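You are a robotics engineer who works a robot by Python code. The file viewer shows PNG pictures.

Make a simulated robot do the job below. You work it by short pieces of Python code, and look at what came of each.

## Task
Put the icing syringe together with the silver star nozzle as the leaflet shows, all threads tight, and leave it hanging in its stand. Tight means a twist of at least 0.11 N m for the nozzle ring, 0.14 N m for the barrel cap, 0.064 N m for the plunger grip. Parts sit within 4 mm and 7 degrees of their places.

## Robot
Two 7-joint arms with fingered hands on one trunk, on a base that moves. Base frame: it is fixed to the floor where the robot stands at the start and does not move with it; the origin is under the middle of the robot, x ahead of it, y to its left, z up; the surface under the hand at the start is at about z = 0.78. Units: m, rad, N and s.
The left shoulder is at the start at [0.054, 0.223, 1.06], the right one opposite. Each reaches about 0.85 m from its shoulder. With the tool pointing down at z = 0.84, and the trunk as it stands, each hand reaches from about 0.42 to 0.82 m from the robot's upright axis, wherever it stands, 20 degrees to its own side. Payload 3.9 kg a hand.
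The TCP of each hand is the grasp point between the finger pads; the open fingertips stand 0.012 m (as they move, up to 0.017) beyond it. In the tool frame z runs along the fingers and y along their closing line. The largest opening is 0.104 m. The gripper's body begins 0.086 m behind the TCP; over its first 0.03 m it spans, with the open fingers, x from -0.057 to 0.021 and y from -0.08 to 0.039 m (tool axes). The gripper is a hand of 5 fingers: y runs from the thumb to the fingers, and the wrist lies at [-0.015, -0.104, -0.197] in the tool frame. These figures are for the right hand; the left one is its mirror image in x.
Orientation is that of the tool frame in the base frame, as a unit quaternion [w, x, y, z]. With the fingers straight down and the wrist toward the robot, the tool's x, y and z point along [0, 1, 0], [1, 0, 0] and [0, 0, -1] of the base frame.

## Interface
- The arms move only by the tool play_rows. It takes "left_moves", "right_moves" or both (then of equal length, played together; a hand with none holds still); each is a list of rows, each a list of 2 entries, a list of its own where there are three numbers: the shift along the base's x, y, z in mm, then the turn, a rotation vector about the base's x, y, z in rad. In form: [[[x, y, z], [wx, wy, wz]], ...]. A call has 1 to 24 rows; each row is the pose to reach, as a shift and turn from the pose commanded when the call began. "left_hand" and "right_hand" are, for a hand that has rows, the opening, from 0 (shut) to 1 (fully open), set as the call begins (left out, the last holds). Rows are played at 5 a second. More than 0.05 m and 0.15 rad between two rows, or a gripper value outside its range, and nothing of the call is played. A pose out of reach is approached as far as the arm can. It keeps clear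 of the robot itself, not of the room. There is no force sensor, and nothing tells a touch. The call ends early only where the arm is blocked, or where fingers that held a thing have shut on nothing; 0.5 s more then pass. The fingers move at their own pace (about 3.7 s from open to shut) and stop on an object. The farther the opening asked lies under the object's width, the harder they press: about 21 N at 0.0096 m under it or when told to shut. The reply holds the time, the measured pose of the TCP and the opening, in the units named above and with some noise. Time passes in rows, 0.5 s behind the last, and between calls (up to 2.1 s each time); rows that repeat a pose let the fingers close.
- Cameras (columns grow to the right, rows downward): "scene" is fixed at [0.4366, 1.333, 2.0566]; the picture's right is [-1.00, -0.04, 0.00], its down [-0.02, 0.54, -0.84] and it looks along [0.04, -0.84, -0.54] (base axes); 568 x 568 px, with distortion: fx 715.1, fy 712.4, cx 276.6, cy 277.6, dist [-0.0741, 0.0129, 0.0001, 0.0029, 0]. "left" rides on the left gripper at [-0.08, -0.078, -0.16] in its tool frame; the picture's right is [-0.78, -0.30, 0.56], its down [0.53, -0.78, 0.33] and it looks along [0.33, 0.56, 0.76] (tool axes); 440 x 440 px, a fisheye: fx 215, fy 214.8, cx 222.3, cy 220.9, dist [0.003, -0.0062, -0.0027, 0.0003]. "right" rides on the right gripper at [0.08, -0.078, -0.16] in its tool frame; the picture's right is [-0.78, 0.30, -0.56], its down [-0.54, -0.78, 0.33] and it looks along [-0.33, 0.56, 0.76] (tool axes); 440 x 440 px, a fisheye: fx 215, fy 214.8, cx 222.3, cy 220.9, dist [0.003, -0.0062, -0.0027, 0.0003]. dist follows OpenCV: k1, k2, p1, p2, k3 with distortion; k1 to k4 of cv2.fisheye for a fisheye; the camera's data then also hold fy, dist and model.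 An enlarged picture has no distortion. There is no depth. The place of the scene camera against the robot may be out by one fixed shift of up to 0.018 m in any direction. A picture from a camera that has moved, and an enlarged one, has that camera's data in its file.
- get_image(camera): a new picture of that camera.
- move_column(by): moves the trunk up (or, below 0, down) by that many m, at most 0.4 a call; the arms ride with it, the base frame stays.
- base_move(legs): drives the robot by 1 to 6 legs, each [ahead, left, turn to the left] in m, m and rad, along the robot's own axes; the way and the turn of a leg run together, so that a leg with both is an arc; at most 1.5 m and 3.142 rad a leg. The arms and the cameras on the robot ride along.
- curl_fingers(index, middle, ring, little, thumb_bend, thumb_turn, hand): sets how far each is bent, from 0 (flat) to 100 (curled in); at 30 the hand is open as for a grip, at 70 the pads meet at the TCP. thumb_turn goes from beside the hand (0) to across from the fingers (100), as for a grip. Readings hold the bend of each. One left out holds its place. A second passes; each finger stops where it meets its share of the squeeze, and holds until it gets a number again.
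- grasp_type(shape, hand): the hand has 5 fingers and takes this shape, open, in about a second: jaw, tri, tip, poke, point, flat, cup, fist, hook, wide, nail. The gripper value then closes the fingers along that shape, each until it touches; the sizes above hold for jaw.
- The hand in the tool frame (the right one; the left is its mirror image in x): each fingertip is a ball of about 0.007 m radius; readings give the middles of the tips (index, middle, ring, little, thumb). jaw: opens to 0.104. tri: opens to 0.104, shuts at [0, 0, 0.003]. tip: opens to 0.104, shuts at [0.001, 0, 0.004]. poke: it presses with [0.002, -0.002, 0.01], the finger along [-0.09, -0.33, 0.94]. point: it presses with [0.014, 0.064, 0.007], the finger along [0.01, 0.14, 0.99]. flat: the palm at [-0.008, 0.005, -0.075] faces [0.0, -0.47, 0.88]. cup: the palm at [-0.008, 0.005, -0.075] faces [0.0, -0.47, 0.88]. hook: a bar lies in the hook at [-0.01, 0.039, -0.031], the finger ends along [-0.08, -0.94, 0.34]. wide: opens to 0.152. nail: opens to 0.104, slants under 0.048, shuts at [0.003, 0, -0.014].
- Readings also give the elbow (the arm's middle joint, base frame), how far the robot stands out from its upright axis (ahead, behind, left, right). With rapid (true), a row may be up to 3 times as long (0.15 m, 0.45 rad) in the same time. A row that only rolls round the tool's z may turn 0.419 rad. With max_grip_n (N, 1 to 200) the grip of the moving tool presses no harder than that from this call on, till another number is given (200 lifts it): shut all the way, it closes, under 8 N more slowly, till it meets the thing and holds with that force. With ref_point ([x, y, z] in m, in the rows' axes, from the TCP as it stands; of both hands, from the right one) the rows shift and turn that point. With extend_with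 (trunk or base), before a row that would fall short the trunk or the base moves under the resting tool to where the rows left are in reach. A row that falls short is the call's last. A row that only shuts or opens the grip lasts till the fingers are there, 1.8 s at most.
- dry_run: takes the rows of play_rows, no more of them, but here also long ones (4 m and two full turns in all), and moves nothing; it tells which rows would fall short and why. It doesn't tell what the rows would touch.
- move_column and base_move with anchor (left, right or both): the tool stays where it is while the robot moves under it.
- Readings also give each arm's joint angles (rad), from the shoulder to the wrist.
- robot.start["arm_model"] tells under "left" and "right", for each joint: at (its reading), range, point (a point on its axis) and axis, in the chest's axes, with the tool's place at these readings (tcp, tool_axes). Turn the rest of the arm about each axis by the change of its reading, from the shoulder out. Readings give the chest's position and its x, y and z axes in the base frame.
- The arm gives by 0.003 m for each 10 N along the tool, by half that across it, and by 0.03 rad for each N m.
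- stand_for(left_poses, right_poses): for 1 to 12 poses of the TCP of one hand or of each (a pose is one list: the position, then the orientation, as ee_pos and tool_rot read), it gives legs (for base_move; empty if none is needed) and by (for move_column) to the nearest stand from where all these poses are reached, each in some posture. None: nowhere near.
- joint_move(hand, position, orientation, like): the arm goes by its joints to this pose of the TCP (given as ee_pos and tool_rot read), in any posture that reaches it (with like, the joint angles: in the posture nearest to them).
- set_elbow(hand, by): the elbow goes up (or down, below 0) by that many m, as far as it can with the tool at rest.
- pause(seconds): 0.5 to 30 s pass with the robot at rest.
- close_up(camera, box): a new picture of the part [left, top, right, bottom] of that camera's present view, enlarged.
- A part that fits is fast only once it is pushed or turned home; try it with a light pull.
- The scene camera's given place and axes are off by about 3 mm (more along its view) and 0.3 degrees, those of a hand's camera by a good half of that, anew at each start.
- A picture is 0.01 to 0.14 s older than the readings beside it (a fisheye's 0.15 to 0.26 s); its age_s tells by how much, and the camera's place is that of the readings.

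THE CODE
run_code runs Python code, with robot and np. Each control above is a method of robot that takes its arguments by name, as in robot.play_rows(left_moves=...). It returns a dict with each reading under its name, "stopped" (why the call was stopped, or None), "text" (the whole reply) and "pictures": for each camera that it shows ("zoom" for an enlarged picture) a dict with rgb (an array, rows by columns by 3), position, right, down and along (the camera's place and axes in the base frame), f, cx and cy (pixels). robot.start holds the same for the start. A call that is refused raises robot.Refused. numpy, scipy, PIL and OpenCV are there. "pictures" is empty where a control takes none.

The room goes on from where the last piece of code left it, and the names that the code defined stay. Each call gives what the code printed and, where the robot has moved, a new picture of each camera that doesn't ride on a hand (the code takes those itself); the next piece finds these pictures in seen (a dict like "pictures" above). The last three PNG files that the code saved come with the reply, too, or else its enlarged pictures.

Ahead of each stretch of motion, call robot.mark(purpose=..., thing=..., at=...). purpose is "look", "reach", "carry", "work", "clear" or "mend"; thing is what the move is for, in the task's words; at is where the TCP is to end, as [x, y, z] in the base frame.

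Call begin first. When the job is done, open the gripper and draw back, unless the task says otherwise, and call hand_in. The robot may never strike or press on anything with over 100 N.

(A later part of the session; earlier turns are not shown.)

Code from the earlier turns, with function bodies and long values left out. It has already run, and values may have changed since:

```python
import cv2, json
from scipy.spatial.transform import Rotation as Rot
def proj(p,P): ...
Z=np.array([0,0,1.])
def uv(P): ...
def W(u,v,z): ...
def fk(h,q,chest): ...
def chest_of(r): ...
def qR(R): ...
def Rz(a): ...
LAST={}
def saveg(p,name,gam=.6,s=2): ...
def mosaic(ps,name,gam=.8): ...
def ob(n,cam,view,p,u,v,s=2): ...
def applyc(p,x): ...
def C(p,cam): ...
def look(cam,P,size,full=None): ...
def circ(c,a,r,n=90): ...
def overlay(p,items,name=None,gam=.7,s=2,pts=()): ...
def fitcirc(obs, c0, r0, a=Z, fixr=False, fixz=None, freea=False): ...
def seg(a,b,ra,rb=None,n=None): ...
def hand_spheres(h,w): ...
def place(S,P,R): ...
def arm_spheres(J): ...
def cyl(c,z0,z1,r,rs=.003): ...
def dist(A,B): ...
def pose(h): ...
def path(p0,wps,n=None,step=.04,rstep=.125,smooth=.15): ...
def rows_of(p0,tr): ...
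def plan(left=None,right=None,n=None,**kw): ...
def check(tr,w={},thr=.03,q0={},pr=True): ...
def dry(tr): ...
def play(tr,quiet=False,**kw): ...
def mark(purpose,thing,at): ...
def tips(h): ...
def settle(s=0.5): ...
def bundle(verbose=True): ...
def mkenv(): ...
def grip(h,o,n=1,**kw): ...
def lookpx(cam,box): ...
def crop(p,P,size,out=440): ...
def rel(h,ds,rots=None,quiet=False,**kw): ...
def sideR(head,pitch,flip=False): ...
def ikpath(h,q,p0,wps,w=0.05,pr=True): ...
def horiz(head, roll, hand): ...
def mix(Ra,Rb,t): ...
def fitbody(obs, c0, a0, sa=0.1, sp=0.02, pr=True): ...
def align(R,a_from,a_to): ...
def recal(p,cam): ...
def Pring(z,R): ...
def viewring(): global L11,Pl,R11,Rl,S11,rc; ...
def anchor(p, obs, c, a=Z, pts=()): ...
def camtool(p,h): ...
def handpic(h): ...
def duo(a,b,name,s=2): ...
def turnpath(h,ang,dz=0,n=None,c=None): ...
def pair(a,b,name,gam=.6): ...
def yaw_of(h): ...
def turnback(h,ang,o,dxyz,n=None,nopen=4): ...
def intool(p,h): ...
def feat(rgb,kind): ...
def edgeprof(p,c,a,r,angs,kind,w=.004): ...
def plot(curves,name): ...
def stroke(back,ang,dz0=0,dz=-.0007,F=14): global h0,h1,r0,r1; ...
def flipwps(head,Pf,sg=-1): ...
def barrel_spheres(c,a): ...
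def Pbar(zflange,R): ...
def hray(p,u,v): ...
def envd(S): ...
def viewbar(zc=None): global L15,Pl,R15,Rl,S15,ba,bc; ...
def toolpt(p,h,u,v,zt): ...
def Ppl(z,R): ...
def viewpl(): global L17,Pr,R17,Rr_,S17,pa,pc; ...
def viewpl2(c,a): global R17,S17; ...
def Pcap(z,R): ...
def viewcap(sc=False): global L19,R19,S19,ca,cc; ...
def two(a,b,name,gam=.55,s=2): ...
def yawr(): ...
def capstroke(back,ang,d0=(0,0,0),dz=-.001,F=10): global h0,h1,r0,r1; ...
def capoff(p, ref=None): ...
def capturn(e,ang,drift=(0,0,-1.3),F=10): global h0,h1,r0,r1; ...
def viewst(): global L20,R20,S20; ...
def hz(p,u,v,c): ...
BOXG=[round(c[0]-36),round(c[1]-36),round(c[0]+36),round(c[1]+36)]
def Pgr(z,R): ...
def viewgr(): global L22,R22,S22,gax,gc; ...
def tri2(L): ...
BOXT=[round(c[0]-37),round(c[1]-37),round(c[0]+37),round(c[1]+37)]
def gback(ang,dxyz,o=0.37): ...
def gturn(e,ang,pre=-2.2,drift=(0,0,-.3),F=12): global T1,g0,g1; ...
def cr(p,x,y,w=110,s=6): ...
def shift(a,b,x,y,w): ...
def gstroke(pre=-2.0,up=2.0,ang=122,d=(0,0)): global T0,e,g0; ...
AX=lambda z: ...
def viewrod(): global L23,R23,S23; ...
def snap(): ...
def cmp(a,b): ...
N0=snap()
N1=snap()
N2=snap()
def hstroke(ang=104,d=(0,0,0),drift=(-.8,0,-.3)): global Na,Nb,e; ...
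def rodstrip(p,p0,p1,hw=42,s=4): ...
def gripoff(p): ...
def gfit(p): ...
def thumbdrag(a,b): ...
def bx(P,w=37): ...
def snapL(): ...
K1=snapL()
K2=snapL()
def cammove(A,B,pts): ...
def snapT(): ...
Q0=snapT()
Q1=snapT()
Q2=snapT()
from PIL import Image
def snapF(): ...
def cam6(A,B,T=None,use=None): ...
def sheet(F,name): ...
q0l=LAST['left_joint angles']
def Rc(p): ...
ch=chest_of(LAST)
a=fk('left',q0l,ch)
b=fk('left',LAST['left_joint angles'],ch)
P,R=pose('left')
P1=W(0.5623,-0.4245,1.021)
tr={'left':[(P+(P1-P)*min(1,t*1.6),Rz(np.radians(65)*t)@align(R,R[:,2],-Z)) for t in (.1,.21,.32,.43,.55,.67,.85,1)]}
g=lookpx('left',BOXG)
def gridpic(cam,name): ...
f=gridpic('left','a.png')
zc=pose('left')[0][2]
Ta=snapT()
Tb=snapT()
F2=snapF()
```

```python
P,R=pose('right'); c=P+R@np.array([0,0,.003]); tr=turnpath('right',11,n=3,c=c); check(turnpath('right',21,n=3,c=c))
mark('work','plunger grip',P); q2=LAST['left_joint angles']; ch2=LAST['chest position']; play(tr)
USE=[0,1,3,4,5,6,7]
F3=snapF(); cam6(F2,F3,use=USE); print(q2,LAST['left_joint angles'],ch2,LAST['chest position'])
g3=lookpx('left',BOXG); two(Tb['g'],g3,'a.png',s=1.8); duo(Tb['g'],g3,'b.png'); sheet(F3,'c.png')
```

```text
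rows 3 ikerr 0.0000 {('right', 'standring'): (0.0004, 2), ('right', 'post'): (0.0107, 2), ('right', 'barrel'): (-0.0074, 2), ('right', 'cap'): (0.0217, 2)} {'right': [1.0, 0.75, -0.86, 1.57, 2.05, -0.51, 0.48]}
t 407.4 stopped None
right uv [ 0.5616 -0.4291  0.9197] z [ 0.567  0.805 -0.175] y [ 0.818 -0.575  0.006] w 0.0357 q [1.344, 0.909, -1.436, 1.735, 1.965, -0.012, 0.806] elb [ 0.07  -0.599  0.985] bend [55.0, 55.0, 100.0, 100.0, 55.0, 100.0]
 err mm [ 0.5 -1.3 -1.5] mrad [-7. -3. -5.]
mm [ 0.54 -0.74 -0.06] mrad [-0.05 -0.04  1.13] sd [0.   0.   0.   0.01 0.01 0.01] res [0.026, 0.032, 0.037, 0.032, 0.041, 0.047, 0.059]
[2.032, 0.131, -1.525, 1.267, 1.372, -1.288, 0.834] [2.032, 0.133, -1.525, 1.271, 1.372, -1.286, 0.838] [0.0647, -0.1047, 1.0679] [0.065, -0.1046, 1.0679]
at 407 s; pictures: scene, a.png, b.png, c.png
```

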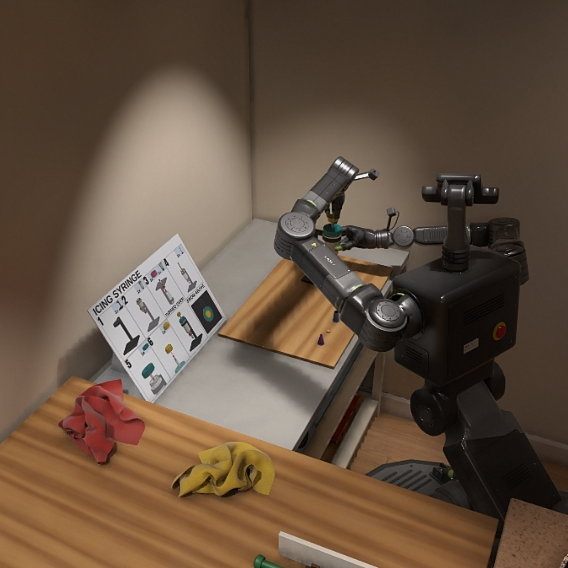

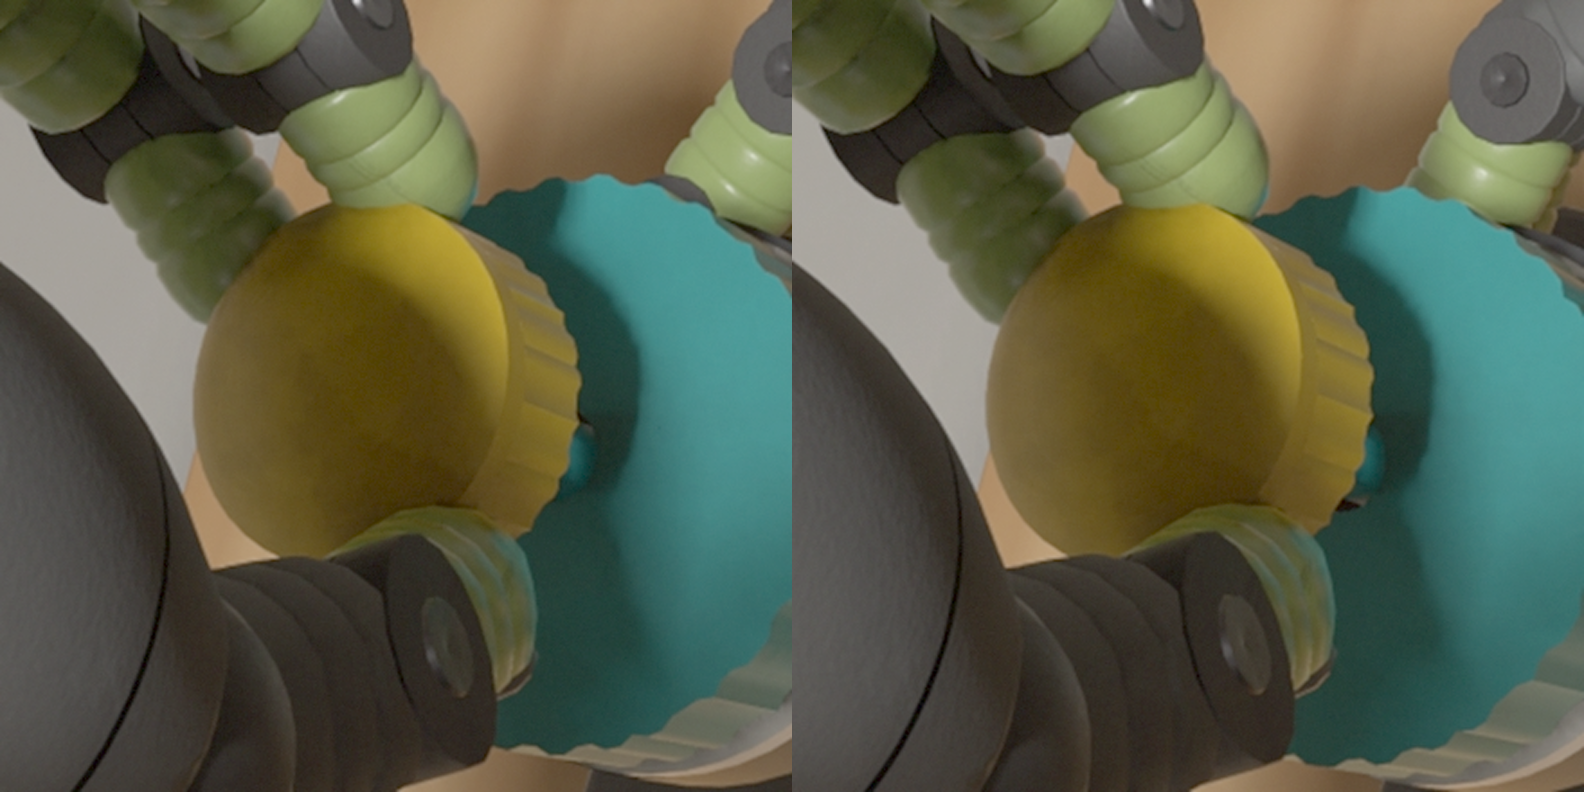

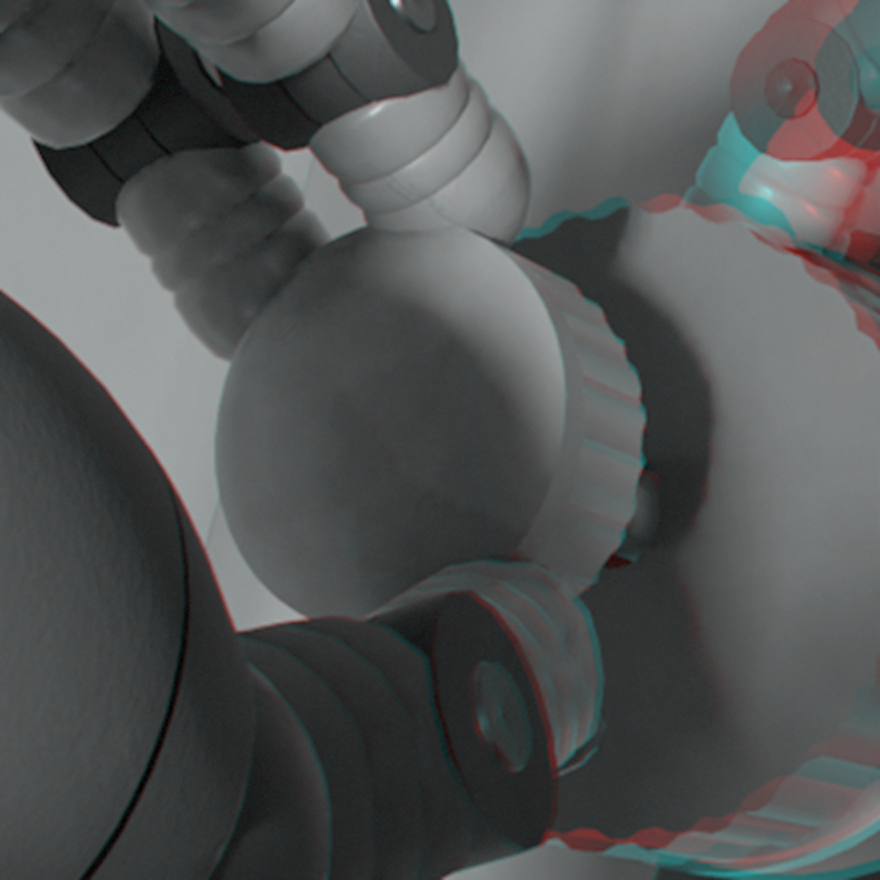

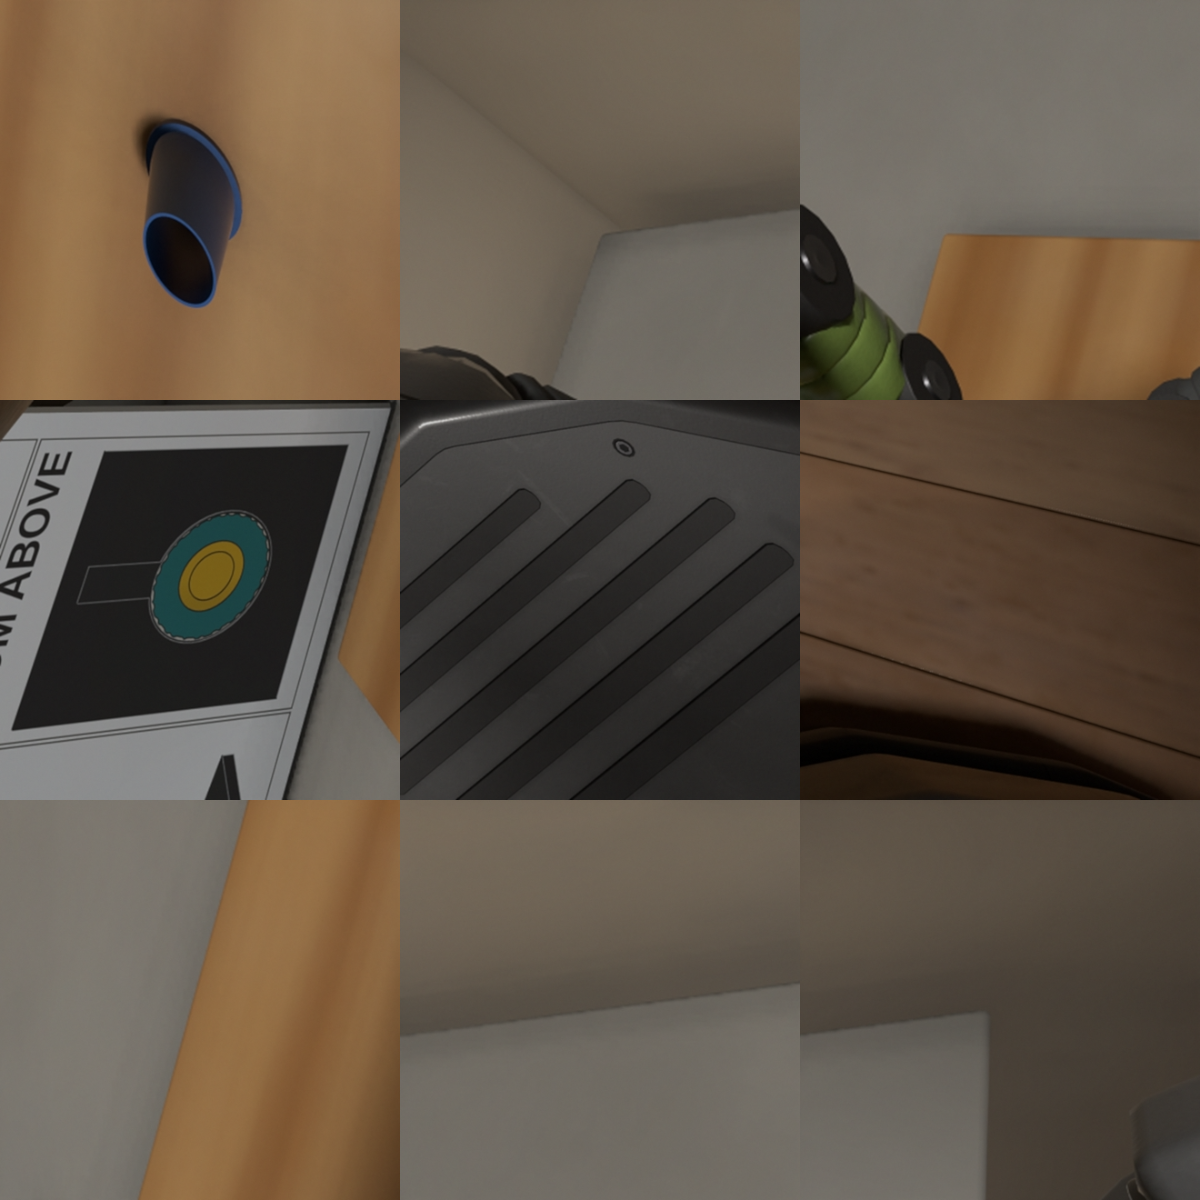

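```python
sn=[(k,v) for k,v in globals().items() if isinstance(v,dict) and 'g' in v and 'yl' in v]
for k,v in sn: print(k,round(float(v['yl']),1),v.get('yr'),uv(v['pl'][0]) if 'pl' in v else None, uv(v['pr'][0]) if 'pr' in v else None, np.array(v['tl']).round(4).tolist(), np.array(v['tr']).round(4).tolist())
```

```text
N0 -40.7 54.81 [ 0.5637 -0.4267  1.0575] [ 0.5628 -0.4305  1.0108] [[-0.0089, 0.0177, 0.0036], [0.009, 0.0163, 0.0042], [0.0013, -0.0198, 0.0029]] [[0.0074, 0.0072, 0.0054], [-0.0074, 0.0066, 0.0029], [0.0002, -0.0101, 0.0024]]
N1 -71.1 54.73 [ 0.5636 -0.4275  1.0574] [ 0.5626 -0.4306  1.0111] [[-0.0105, 0.0169, 0.0049], [0.0084, 0.0172, 0.0046], [0.0013, -0.0198, 0.0029]] [[0.0069, 0.0067, 0.005], [-0.0087, 0.007, 0.0027], [0.0002, -0.0101, 0.0024]]
N2 -108.9 54.82 [ 0.5652 -0.4269  1.0574] [ 0.5616 -0.4311  1.0104] [[-0.0091, 0.0179, 0.0045], [0.0086, 0.0174, 0.0036], [-0.0002, -0.0195, 0.0038]] [[0.0108, 0.0078, 0.0048], [-0.0086, 0.0069, 0.0029], [0.0004, -0.0091, 0.0019]]
Na -4.9 54.81 [ 0.5629 -0.4259  1.053 ] [ 0.5627 -0.431   1.0109] [[-0.0092, 0.0187, 0.0035], [0.009, 0.0183, 0.0038], [0.0, -0.0194, 0.0037]] [[0.0103, 0.007, 0.0057], [-0.0082, 0.0072, 0.0041], [0.0007, -0.0101, 0.0017]]
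Nb -108.9 54.57 [ 0.5641 -0.4248  1.0525] [ 0.5616 -0.4343  1.0122] [[-0.0083, 0.0173, 0.0036], [0.007, 0.0178, 0.0038], [-0.0001, -0.0215, 0.0028]] [[0.0081, 0.0039, 0.005], [-0.0086, 0.004, 0.0024], [0.0007, -0.005, 0.0012]]
K0 -108.9 None [ 0.564  -0.4265  1.053 ] None [[-0.0079, 0.0179, 0.0045], [0.0087, 0.0177, 0.005], [-0.002, -0.0206, 0.0026]] [[0.0092, 0.0181, 0.0041], [-0.0088, 0.0185, 0.0043], [0.0004, -0.019, 0.0035]]
K1 -108.9 None [ 0.5637 -0.4266  1.0528] None [[-0.0079, 0.0179, 0.0045], [0.0087, 0.0177, 0.005], [-0.0002, -0.0205, 0.0032]] [[0.0086, 0.007, 0.0033], [-0.0111, 0.0085, 0.0046], [-0.0003, -0.0083, 0.0021]]
K2 -108.7 None [ 0.5648 -0.4259  1.0537] None [[-0.0092, 0.019, 0.0046], [0.0087, 0.0177, 0.005], [-0.0011, -0.02, 0.0029]] [[0.0076, 0.0062, 0.0024], [-0.011, 0.0074, 0.0022], [-0.0002, -0.009, 0.0034]]
K -108.7 None [ 0.5648 -0.4259  1.0537] None [[-0.0092, 0.019, 0.0046], [0.0087, 0.0177, 0.005], [-0.0011, -0.02, 0.0029]] [[0.0076, 0.0062, 0.0024], [-0.011, 0.0074, 0.0022], [-0.0002, -0.009, 0.0034]]
K3 -108.7 None [ 0.5648 -0.4259  1.0537] None [[-0.0092, 0.019, 0.0046], [0.0087, 0.0177, 0.005], [-0.0011, -0.02, 0.0029]] [[0.0076, 0.0062, 0.0024], [-0.011, 0.0074, 0.0022], [-0.0002, -0.009, 0.0034]]
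K4 -108.9 None [ 0.5643 -0.4267  1.053 ] None [[-0.0077, 0.018, 0.0043], [0.0076, 0.0182, 0.0043], [-0.0004, -0.0198, 0.0032]] [[0.009, 0.035, 0.0044], [-0.0087, 0.035, 0.0038], [0.0001, -0.0361, 0.0036]]
Q0 -1.0 44.18 [ 0.5628 -0.4253  1.0178] [ 0.5609 -0.4271  0.9207] [[-0.0093, 0.0158, 0.0056], [0.008, 0.0167, 0.0049], [-0.0003, -0.0221, 0.003]] [[0.0088, 0.0272, 0.0036], [-0.0079, 0.0269, 0.0037], [0.0008, -0.0261, 0.0028]]
Q1 -60.7 44.18 [ 0.5631 -0.4246  1.017 ] [ 0.561  -0.4273  0.9211] [[-0.0101, 0.0154, 0.0055], [0.0095, 0.0159, 0.0044], [-0.0019, -0.0206, 0.0022]] [[0.0074, 0.0259, 0.0033], [-0.0079, 0.0269, 0.0037], [0.0006, -0.0273, 0.0035]]
Q2 -115.5 44.18 [ 0.5623 -0.4254  1.0174] [ 0.561  -0.4272  0.9211] [[-0.0095, 0.0144, 0.0045], [0.0095, 0.0159, 0.0044], [0.0002, -0.0211, 0.0026]] [[0.0085, 0.0275, 0.0041], [-0.0079, 0.0269, 0.0037], [0.0006, -0.0273, 0.0035]]
J0 -115.5 None [ 0.5623 -0.4254  1.0174] None [[-0.0095, 0.0144, 0.0045], [0.0095, 0.0159, 0.0044], [0.0002, -0.0211, 0.0026]] [[0.0085, 0.0275, 0.0041], [-0.0079, 0.0269, 0.0037], [0.0006, -0.0273, 0.0035]]
T0_ -115.5 44.18 [ 0.5623 -0.4254  1.0174] [ 0.561  -0.4272  0.9211] [[-0.0095, 0.0144, 0.0045], [0.0095, 0.0159, 0.0044], [0.0002, -0.0211, 0.0026]] [[0.0085, 0.0275, 0.0041], [-0.0079, 0.0269, 0.0037], [0.0006, -0.0273, 0.0035]]
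T1_ -115.6 44.18 [ 0.5633 -0.4243  1.0129] [ 0.5608 -0.4276  0.9212] [[-0.0083, 0.0281, 0.0042], [0.0094, 0.0282, 0.0037], [-0.0002, -0.0293, 0.0033]] [[0.0075, 0.0258, 0.0043], [-0.0079, 0.0269, 0.0037], [0.0006, -0.0273, 0.0035]]
Ta -51.0 44.18 [ 0.5613 -0.4252  1.022 ] [ 0.5608 -0.4275  0.9212] [[-0.01, 0.0182, 0.0036], [0.0086, 0.0193, 0.0045], [-0.0006, -0.0195, 0.0032]] [[0.0075, 0.0258, 0.0043], [-0.0079, 0.0269, 0.0037], [0.0006, -0.0273, 0.0035]]
Tb -50.9 44.18 [ 0.5622 -0.4261  1.0197] [ 0.5607 -0.4274  0.9212] [[-0.0102, 0.017, 0.0045], [0.0086, 0.0193, 0.0045], [0.0011, -0.0203, 0.0027]] [[0.008, 0.0271, 0.0041], [-0.0079, 0.0269, 0.0037], [0.0006, -0.0273, 0.0035]]
at 407 s; pictures: none, as the robot has not moved
```

```python
def duoim(a,b,s=2):
    g=lambda p:(lambda L:np.clip(128+150*(L-cv2.GaussianBlur(L,(0,0),30)),0,255))(np.log(cv2.resize(p['rgb'].astype(np.float32).mean(2),None,fx=s,fy=s,interpolation=cv2.INTER_CUBIC).clip(0)+10))
    A,B=g(a),g(b); return np.dstack([A,B,B]).astype(np.uint8)
prs=[(N0,N1),(N0,N2),(K1,K2),(Q0,Q1),(Q0,Q2),(Tb,{'g':g3})]
ims=[duoim(a['g'],b['g'],1.5) for a,b in prs]
Image.fromarray(np.vstack([np.hstack(ims[:3]),np.hstack(ims[3:])])).save('a.png')
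ims=[cv2.resize((255*(x['h']['rgb']/255.)**.6).astype(np.uint8),None,fx=1.4,fy=1.4,interpolation=cv2.INTER_CUBIC) for x in (N0,N1,N2,Na,Nb,K2)]
Image.fromarray(np.vstack([np.hstack(ims[:3]),np.hstack(ims[3:])])).save('b.png')
```

```text
at 407 s; pictures: a.png, b.png
```

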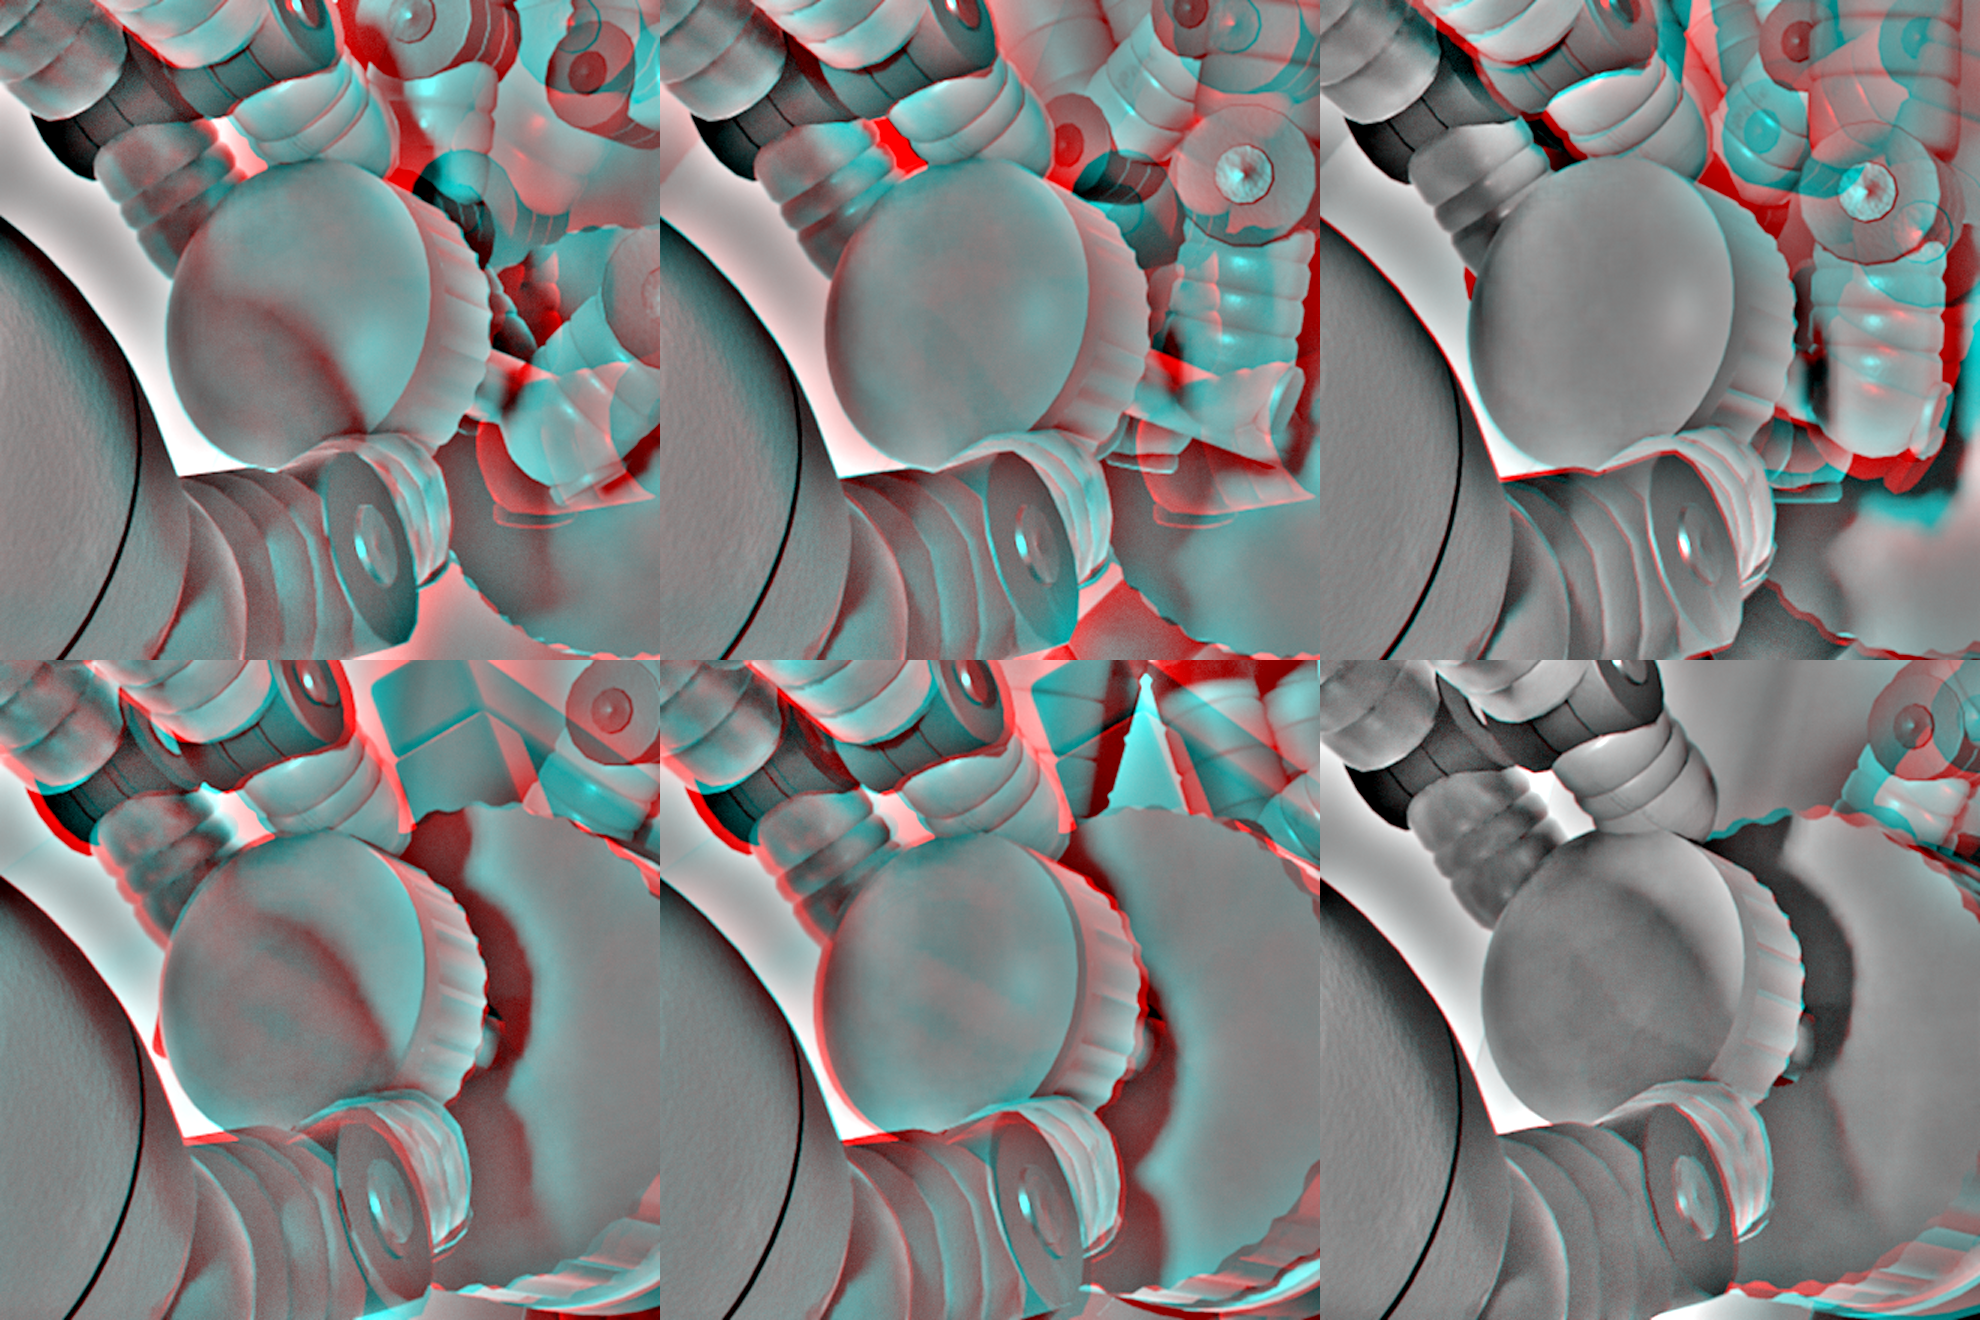

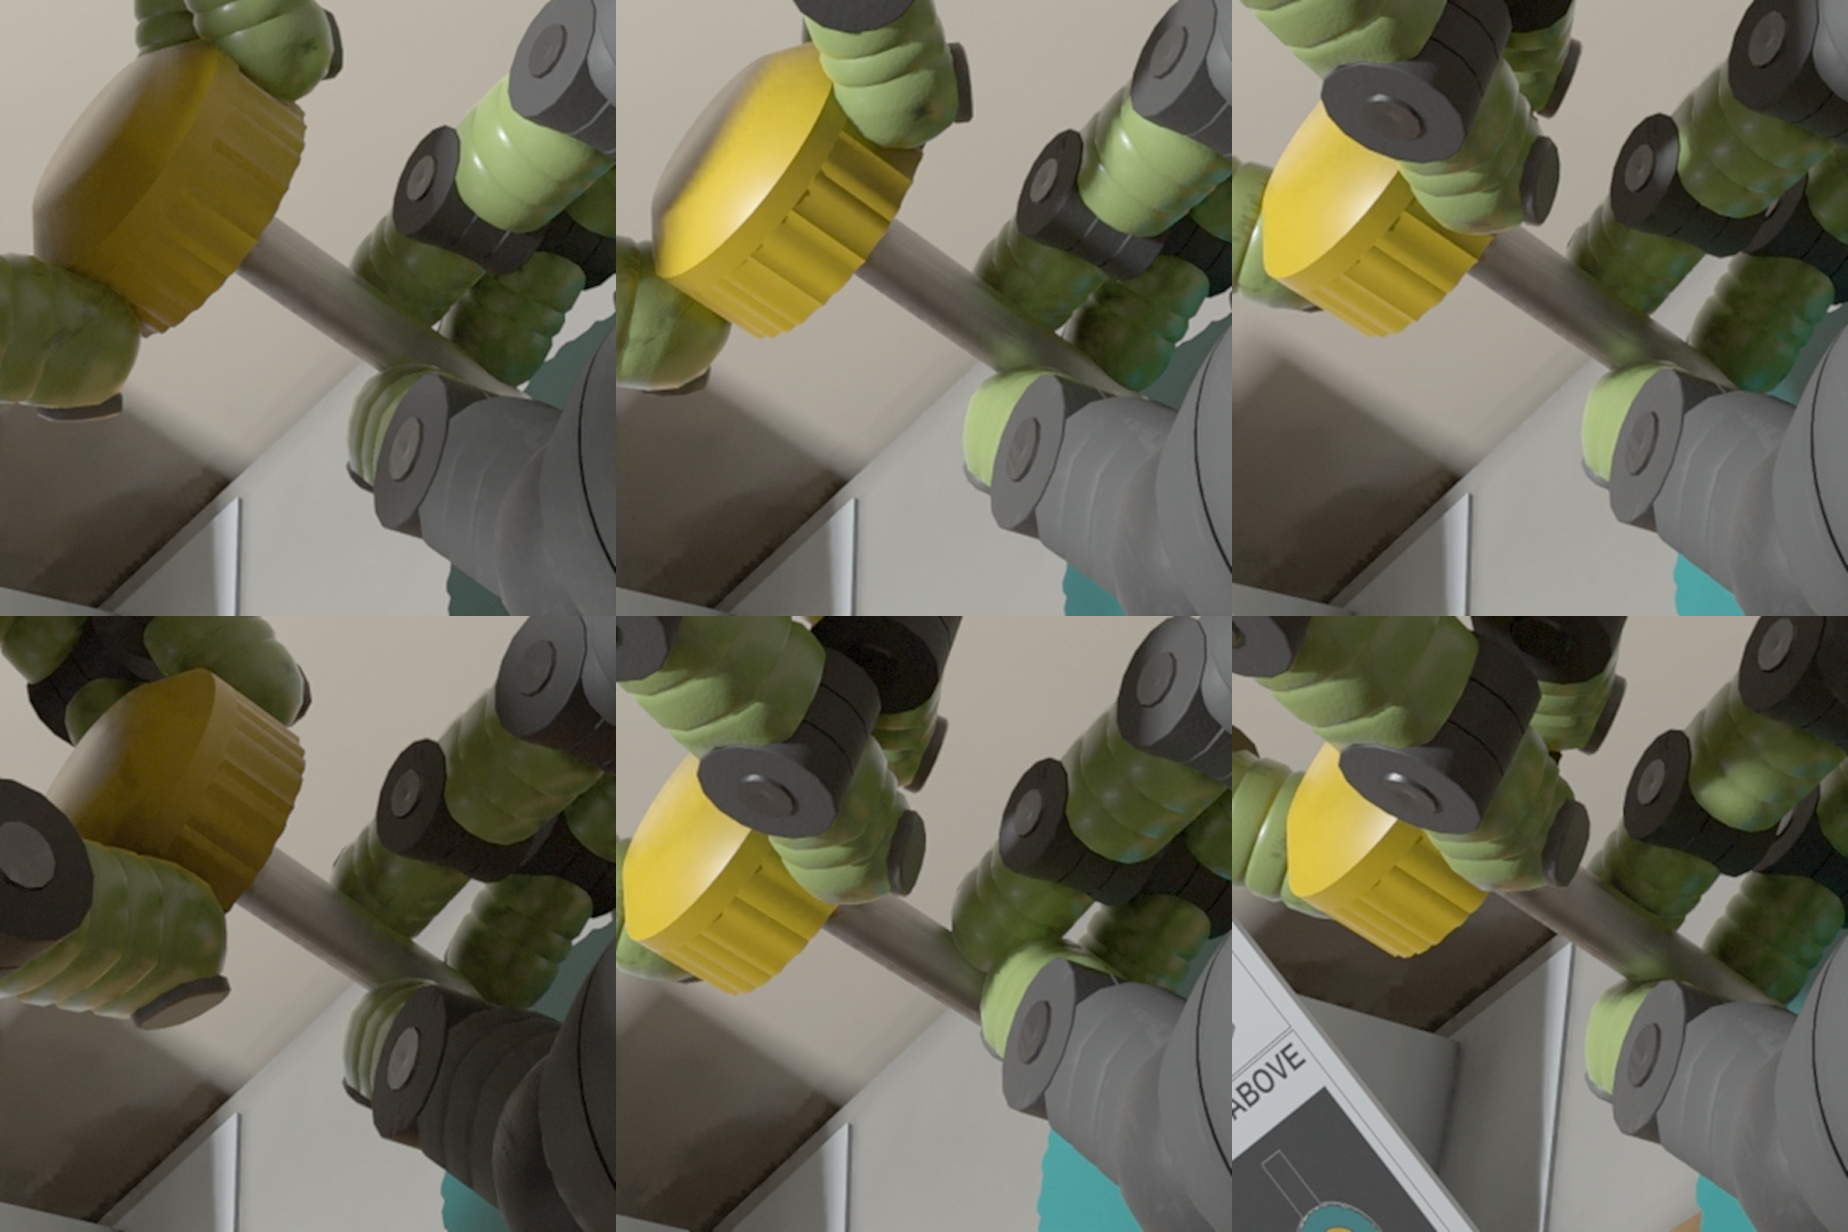

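```python
import io,contextlib
def gfit(p):
    q=intool(p,'left'); rgb=np.log(cv2.GaussianBlur(p['rgb'].astype(np.float32),(0,0),1.0)+6)
    F=np.dstack([rgb[...,0]-rgb[...,2],2*(rgb[...,0]-rgb[...,1]),.5*rgb[...,1]]); c0=np.array([0,-.0003,-.002])
    Q=np.vstack([proj(q,circ(c0,Z,.0162,180)),proj(q,circ(c0+Z*.0135,Z,.016,180))]); hull=cv2.convexHull(Q.astype(np.float32))[:,0]; cc=hull.mean(0)
    t=np.roll(hull,-1,0)-np.roll(hull,1,0); n=np.c_[t[:,1],-t[:,0]]; n/=np.linalg.norm(n,axis=1)[:,None]; n*=np.sign(((hull-cc)*n).sum(1))[:,None]
    k=~((n[:,1]>.55)&(n[:,0]>-.3)); hull,n=hull[k],n[k]
    sm=lambda I,P: cv2.remap(I,P[:,0].astype(np.float32)[None],P[:,1].astype(np.float32)[None],cv2.INTER_LINEAR)[0]
    sc=lambda d: np.sqrt(np.linalg.norm(sm(F,hull+d-1.5*n)-sm(F,hull+d+1.5*n),axis=1)).mean()
    d=max(([x,y] for x in range(-22,23) for y in range(-22,23)),key=sc); d=max(([d[0]+x,d[1]+y] for x in np.arange(-1,1.01,.1) for y in np.arange(-1,1.01,.1)),key=sc)
    a=np.radians(np.arange(150,245,.1)); L=rgb[...,:2].mean(2); prof=np.mean([sm(L,proj(q,c0+np.c_[.016*np.cos(a),.016*np.sin(a),0*a+z])+d) for z in np.arange(.005,.0115,.0003)],0)
    from scipy.ndimage import gaussian_filter1d as gf
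    return np.array(d),prof-gf(prof,50)
import matplotlib; matplotlib.use('Agg')
```

```text
Traceback (most recent call last):
  File "code190", line 14, in <module>
    import matplotlib; matplotlib.use('Agg')
    ^^^^^^^^^^^^^^^^^
ModuleNotFoundError: No module named 'matplotlib'
at 407 s; pictures: none, as the robot has not moved
```

```python
def flturn(a,b):
    da,pa=gfit(a); db,pb=gfit(b); n=len(pa); sc=[np.corrcoef(pa[80:n-80],pb[80+s:n-80+s])[0,1] for s in range(-70,71)]
    return (db-da).round(1).tolist(),(np.argmax(sc)-70)/10,round(max(sc),2)
G3={'g':g3}
for a,b in [('N0','N1'),('N1','N2'),('Na','Nb'),('Nb','K0'),('K0','K1'),('K1','K2'),('K2','K4'),('Q0','Q1'),('Q1','Q2'),('Ta','Tb'),('Tb','G3')]:
    print(a,b,flturn(globals()[a]['g'],globals()[b]['g']))
```

```text
N0 N1 ([1.3, -0.5], np.float64(6.6), np.float64(0.34))
N1 N2 ([-1.3, -1.4], np.float64(-1.1), np.float64(0.32))
Na Nb ([3.7, 10.1], np.float64(1.0), np.float64(0.5))
Nb K0 ([-1.3, -5.9], np.float64(-1.6), np.float64(0.92))
K0 K1 ([-2.0, -1.1], np.float64(1.5), np.float64(0.98))
K1 K2 ([1.5, -2.4], np.float64(-0.3), np.float64(0.95))
K2 K4 ([2.5, 0.0], np.float64(0.0), np.float64(1.0))
Q0 Q1 ([-1.5, -2.7], np.float64(-7.0), np.float64(0.61))
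Q1 Q2 ([-4.0, 1.9], np.float64(7.0), np.float64(0.29))
Ta Tb ([-3.3, -1.5], np.float64(2.7), np.float64(0.99))
Tb G3 ([0.5, 0.3], np.float64(-2.4), np.float64(0.99))
at 407 s; pictures: none, as the robot has not moved
```

```python
P,R=pose('right'); c=P+R@np.array([0,0,.003]); tr=turnpath('right',10,n=3,c=c)
tr={'right':[(p+W(-.0005,.001,.001)*(i+1)/3,r_) for i,(p,r_) in enumerate(tr['right'])]}; check(tr)
play(tr)
F4=snapF(); cam6(F2,F4,use=USE); print(LAST['left_joint angles'],LAST['chest position'])
g4=lookpx('left',BOXG); print(flturn(Tb['g'],g4))
settle(1.0); F5=snapF(); cam6(F2,F5,use=USE); g5=lookpx('left',BOXG); print(flturn(Tb['g'],g5))
Image.fromarray(duoim(Tb['g'],g4)).save('a.png'); f5=robot.get_image(camera='left')['pictures']['left']; duo(f,f5,'b.png'); h5=lookpx('right',BOXT); two(Tb['h'],h5,'c.png',s=1.8)
```

```text
rows 3 ikerr 0.0000 {('right', 'standring'): (0.0006, 2), ('right', 'post'): (0.0112, 2), ('right', 'barrel'): (-0.0074, 2), ('right', 'cap'): (0.022, 2)} {'right': [0.99, 0.75, -0.85, 1.57, 2.03, -0.5, 0.48]}
t 408.3 stopped None
right uv [ 0.5618 -0.4291  0.9201] z [ 0.422  0.889 -0.176] y [ 0.904 -0.428  0.001] w 0.0357 q [1.033, 0.773, -0.918, 1.585, 2.072, -0.461, 0.48] elb [ 0.079 -0.571  0.912] bend [55.0, 55.0, 100.0, 100.0, 55.0, 100.0]
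 err mm [ 0.2 -0.8 -0.6] mrad [ 1.  5. -5.]
mm [ 0.2  -0.29 -0.19] mrad [-1.09  0.63  1.27] sd [0.   0.   0.   0.01 0.01 0.01] res [0.025, 0.038, 0.024, 0.029, 0.045, 0.053, 0.058]
[2.033, 0.131, -1.525, 1.269, 1.372, -1.29, 0.838] [0.064, -0.1042, 1.0675]
([2.8, -1.2], np.float64(-4.8), np.float64(0.98))
mm [ 0.09 -0.38 -0.12] mrad [-0.41  0.83  1.35] sd [0.   0.   0.   0.01 0.01 0.01] res [0.032, 0.059, 0.031, 0.031, 0.042, 0.053, 0.049]
([3.2, -1.5], np.float64(-4.9), np.float64(0.98))
at 409 s; pictures: scene, a.png, b.png, c.png
```

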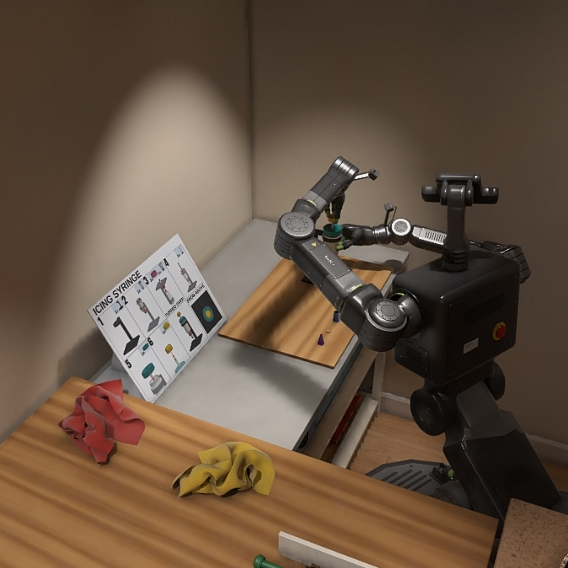

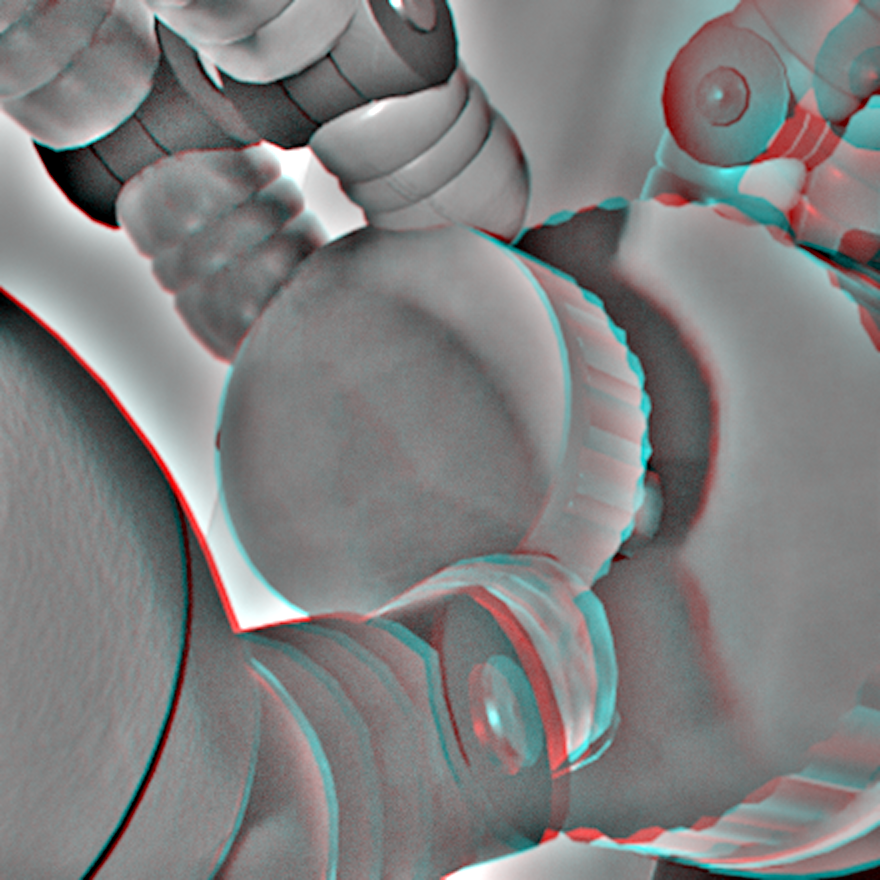

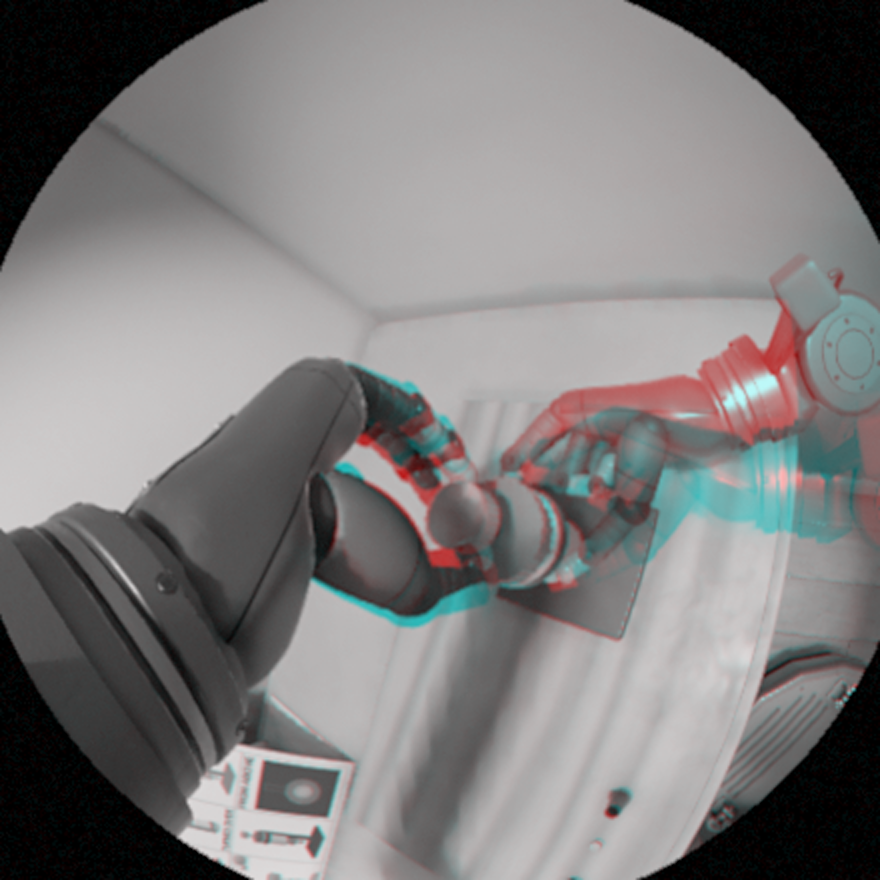

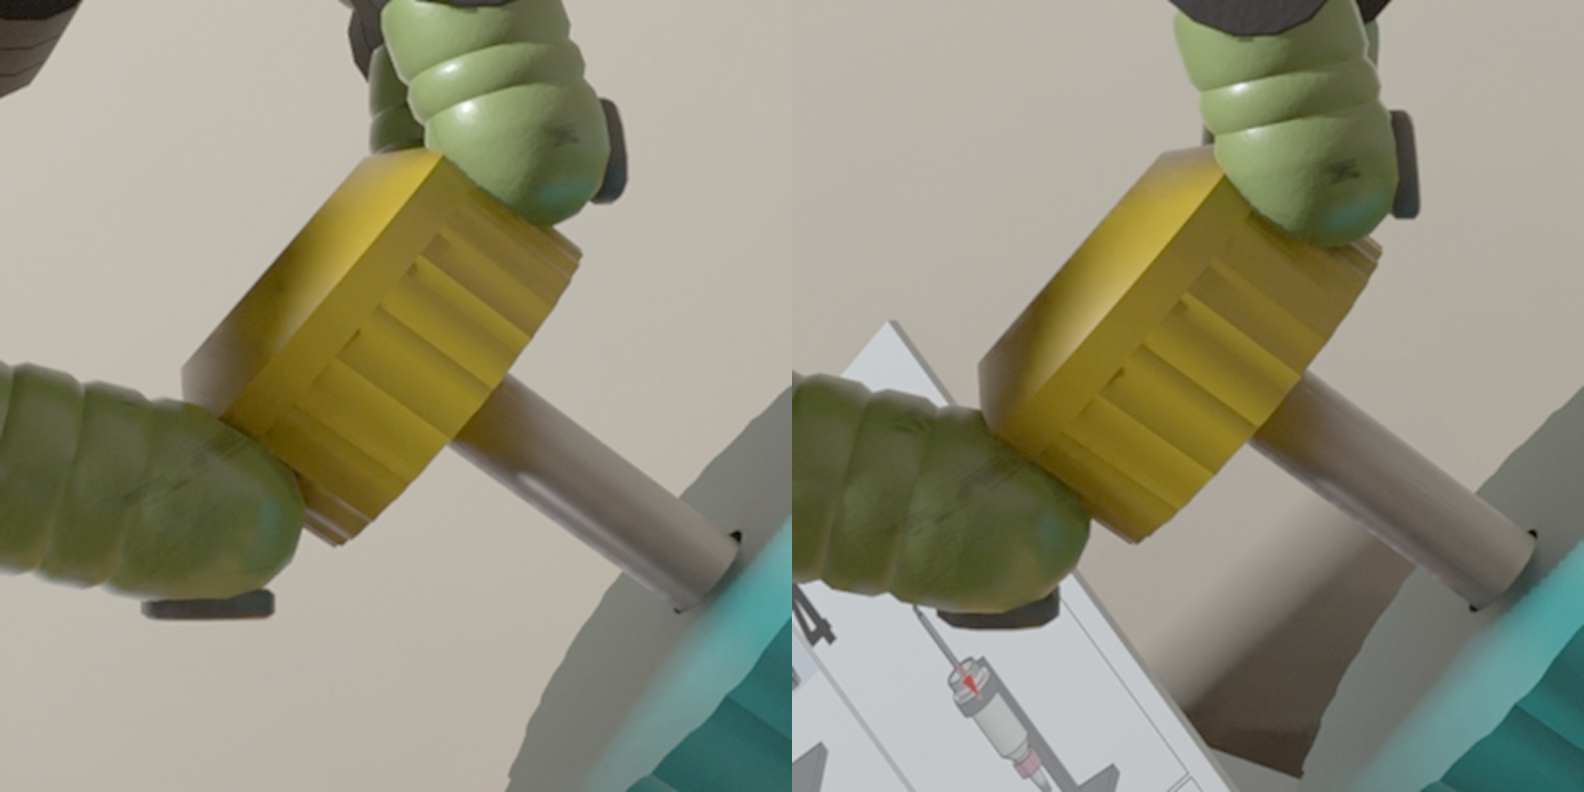

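```python
def lturn(a,n=3):
    r=rel('left',[(0,0,0)]*(n+1),rots=[(0,0,np.radians(a)*min(1,(i+1)/n)) for i in range(n+1)]); print(np.array(LAST['left_fingertips'])[[0,1,4]].tolist(),'yaw',yaw_of('left'))
y0=yaw_of('left'); q5=LAST['left_joint angles']; print(y0); lturn(-20)
g6=lookpx('left',BOXG); h6=lookpx('right',BOXT); print(flturn(g5,g6))
Image.fromarray(duoim(g5,g6)).save('a.png'); two(g5,g6,'b.png',s=1.8); two(h5,h6,'c.png',s=1.8)
```

```text
-50.86488769007793
t 410.5 stopped None
left uv [ 0.5621 -0.426   1.0192] z [ 0.001 -0.004 -1.   ] y [ 0.33  -0.944  0.004] w 0.0213 q [1.963, 0.173, -1.431, 1.23, 1.491, -1.213, 0.405] elb [ 0.536 -0.025  1.14 ] bend [62.0, 61.0, 100.0, 100.0, 60.0, 100.0]
[[-0.0102, 0.017, 0.0045], [0.0086, 0.0193, 0.0045], [-0.0002, -0.0197, 0.0023]] yaw -70.74968054931038
([-1.7, 1.5], np.float64(-0.3), np.float64(0.96))
at 411 s; pictures: scene, a.png, b.png, c.png
```

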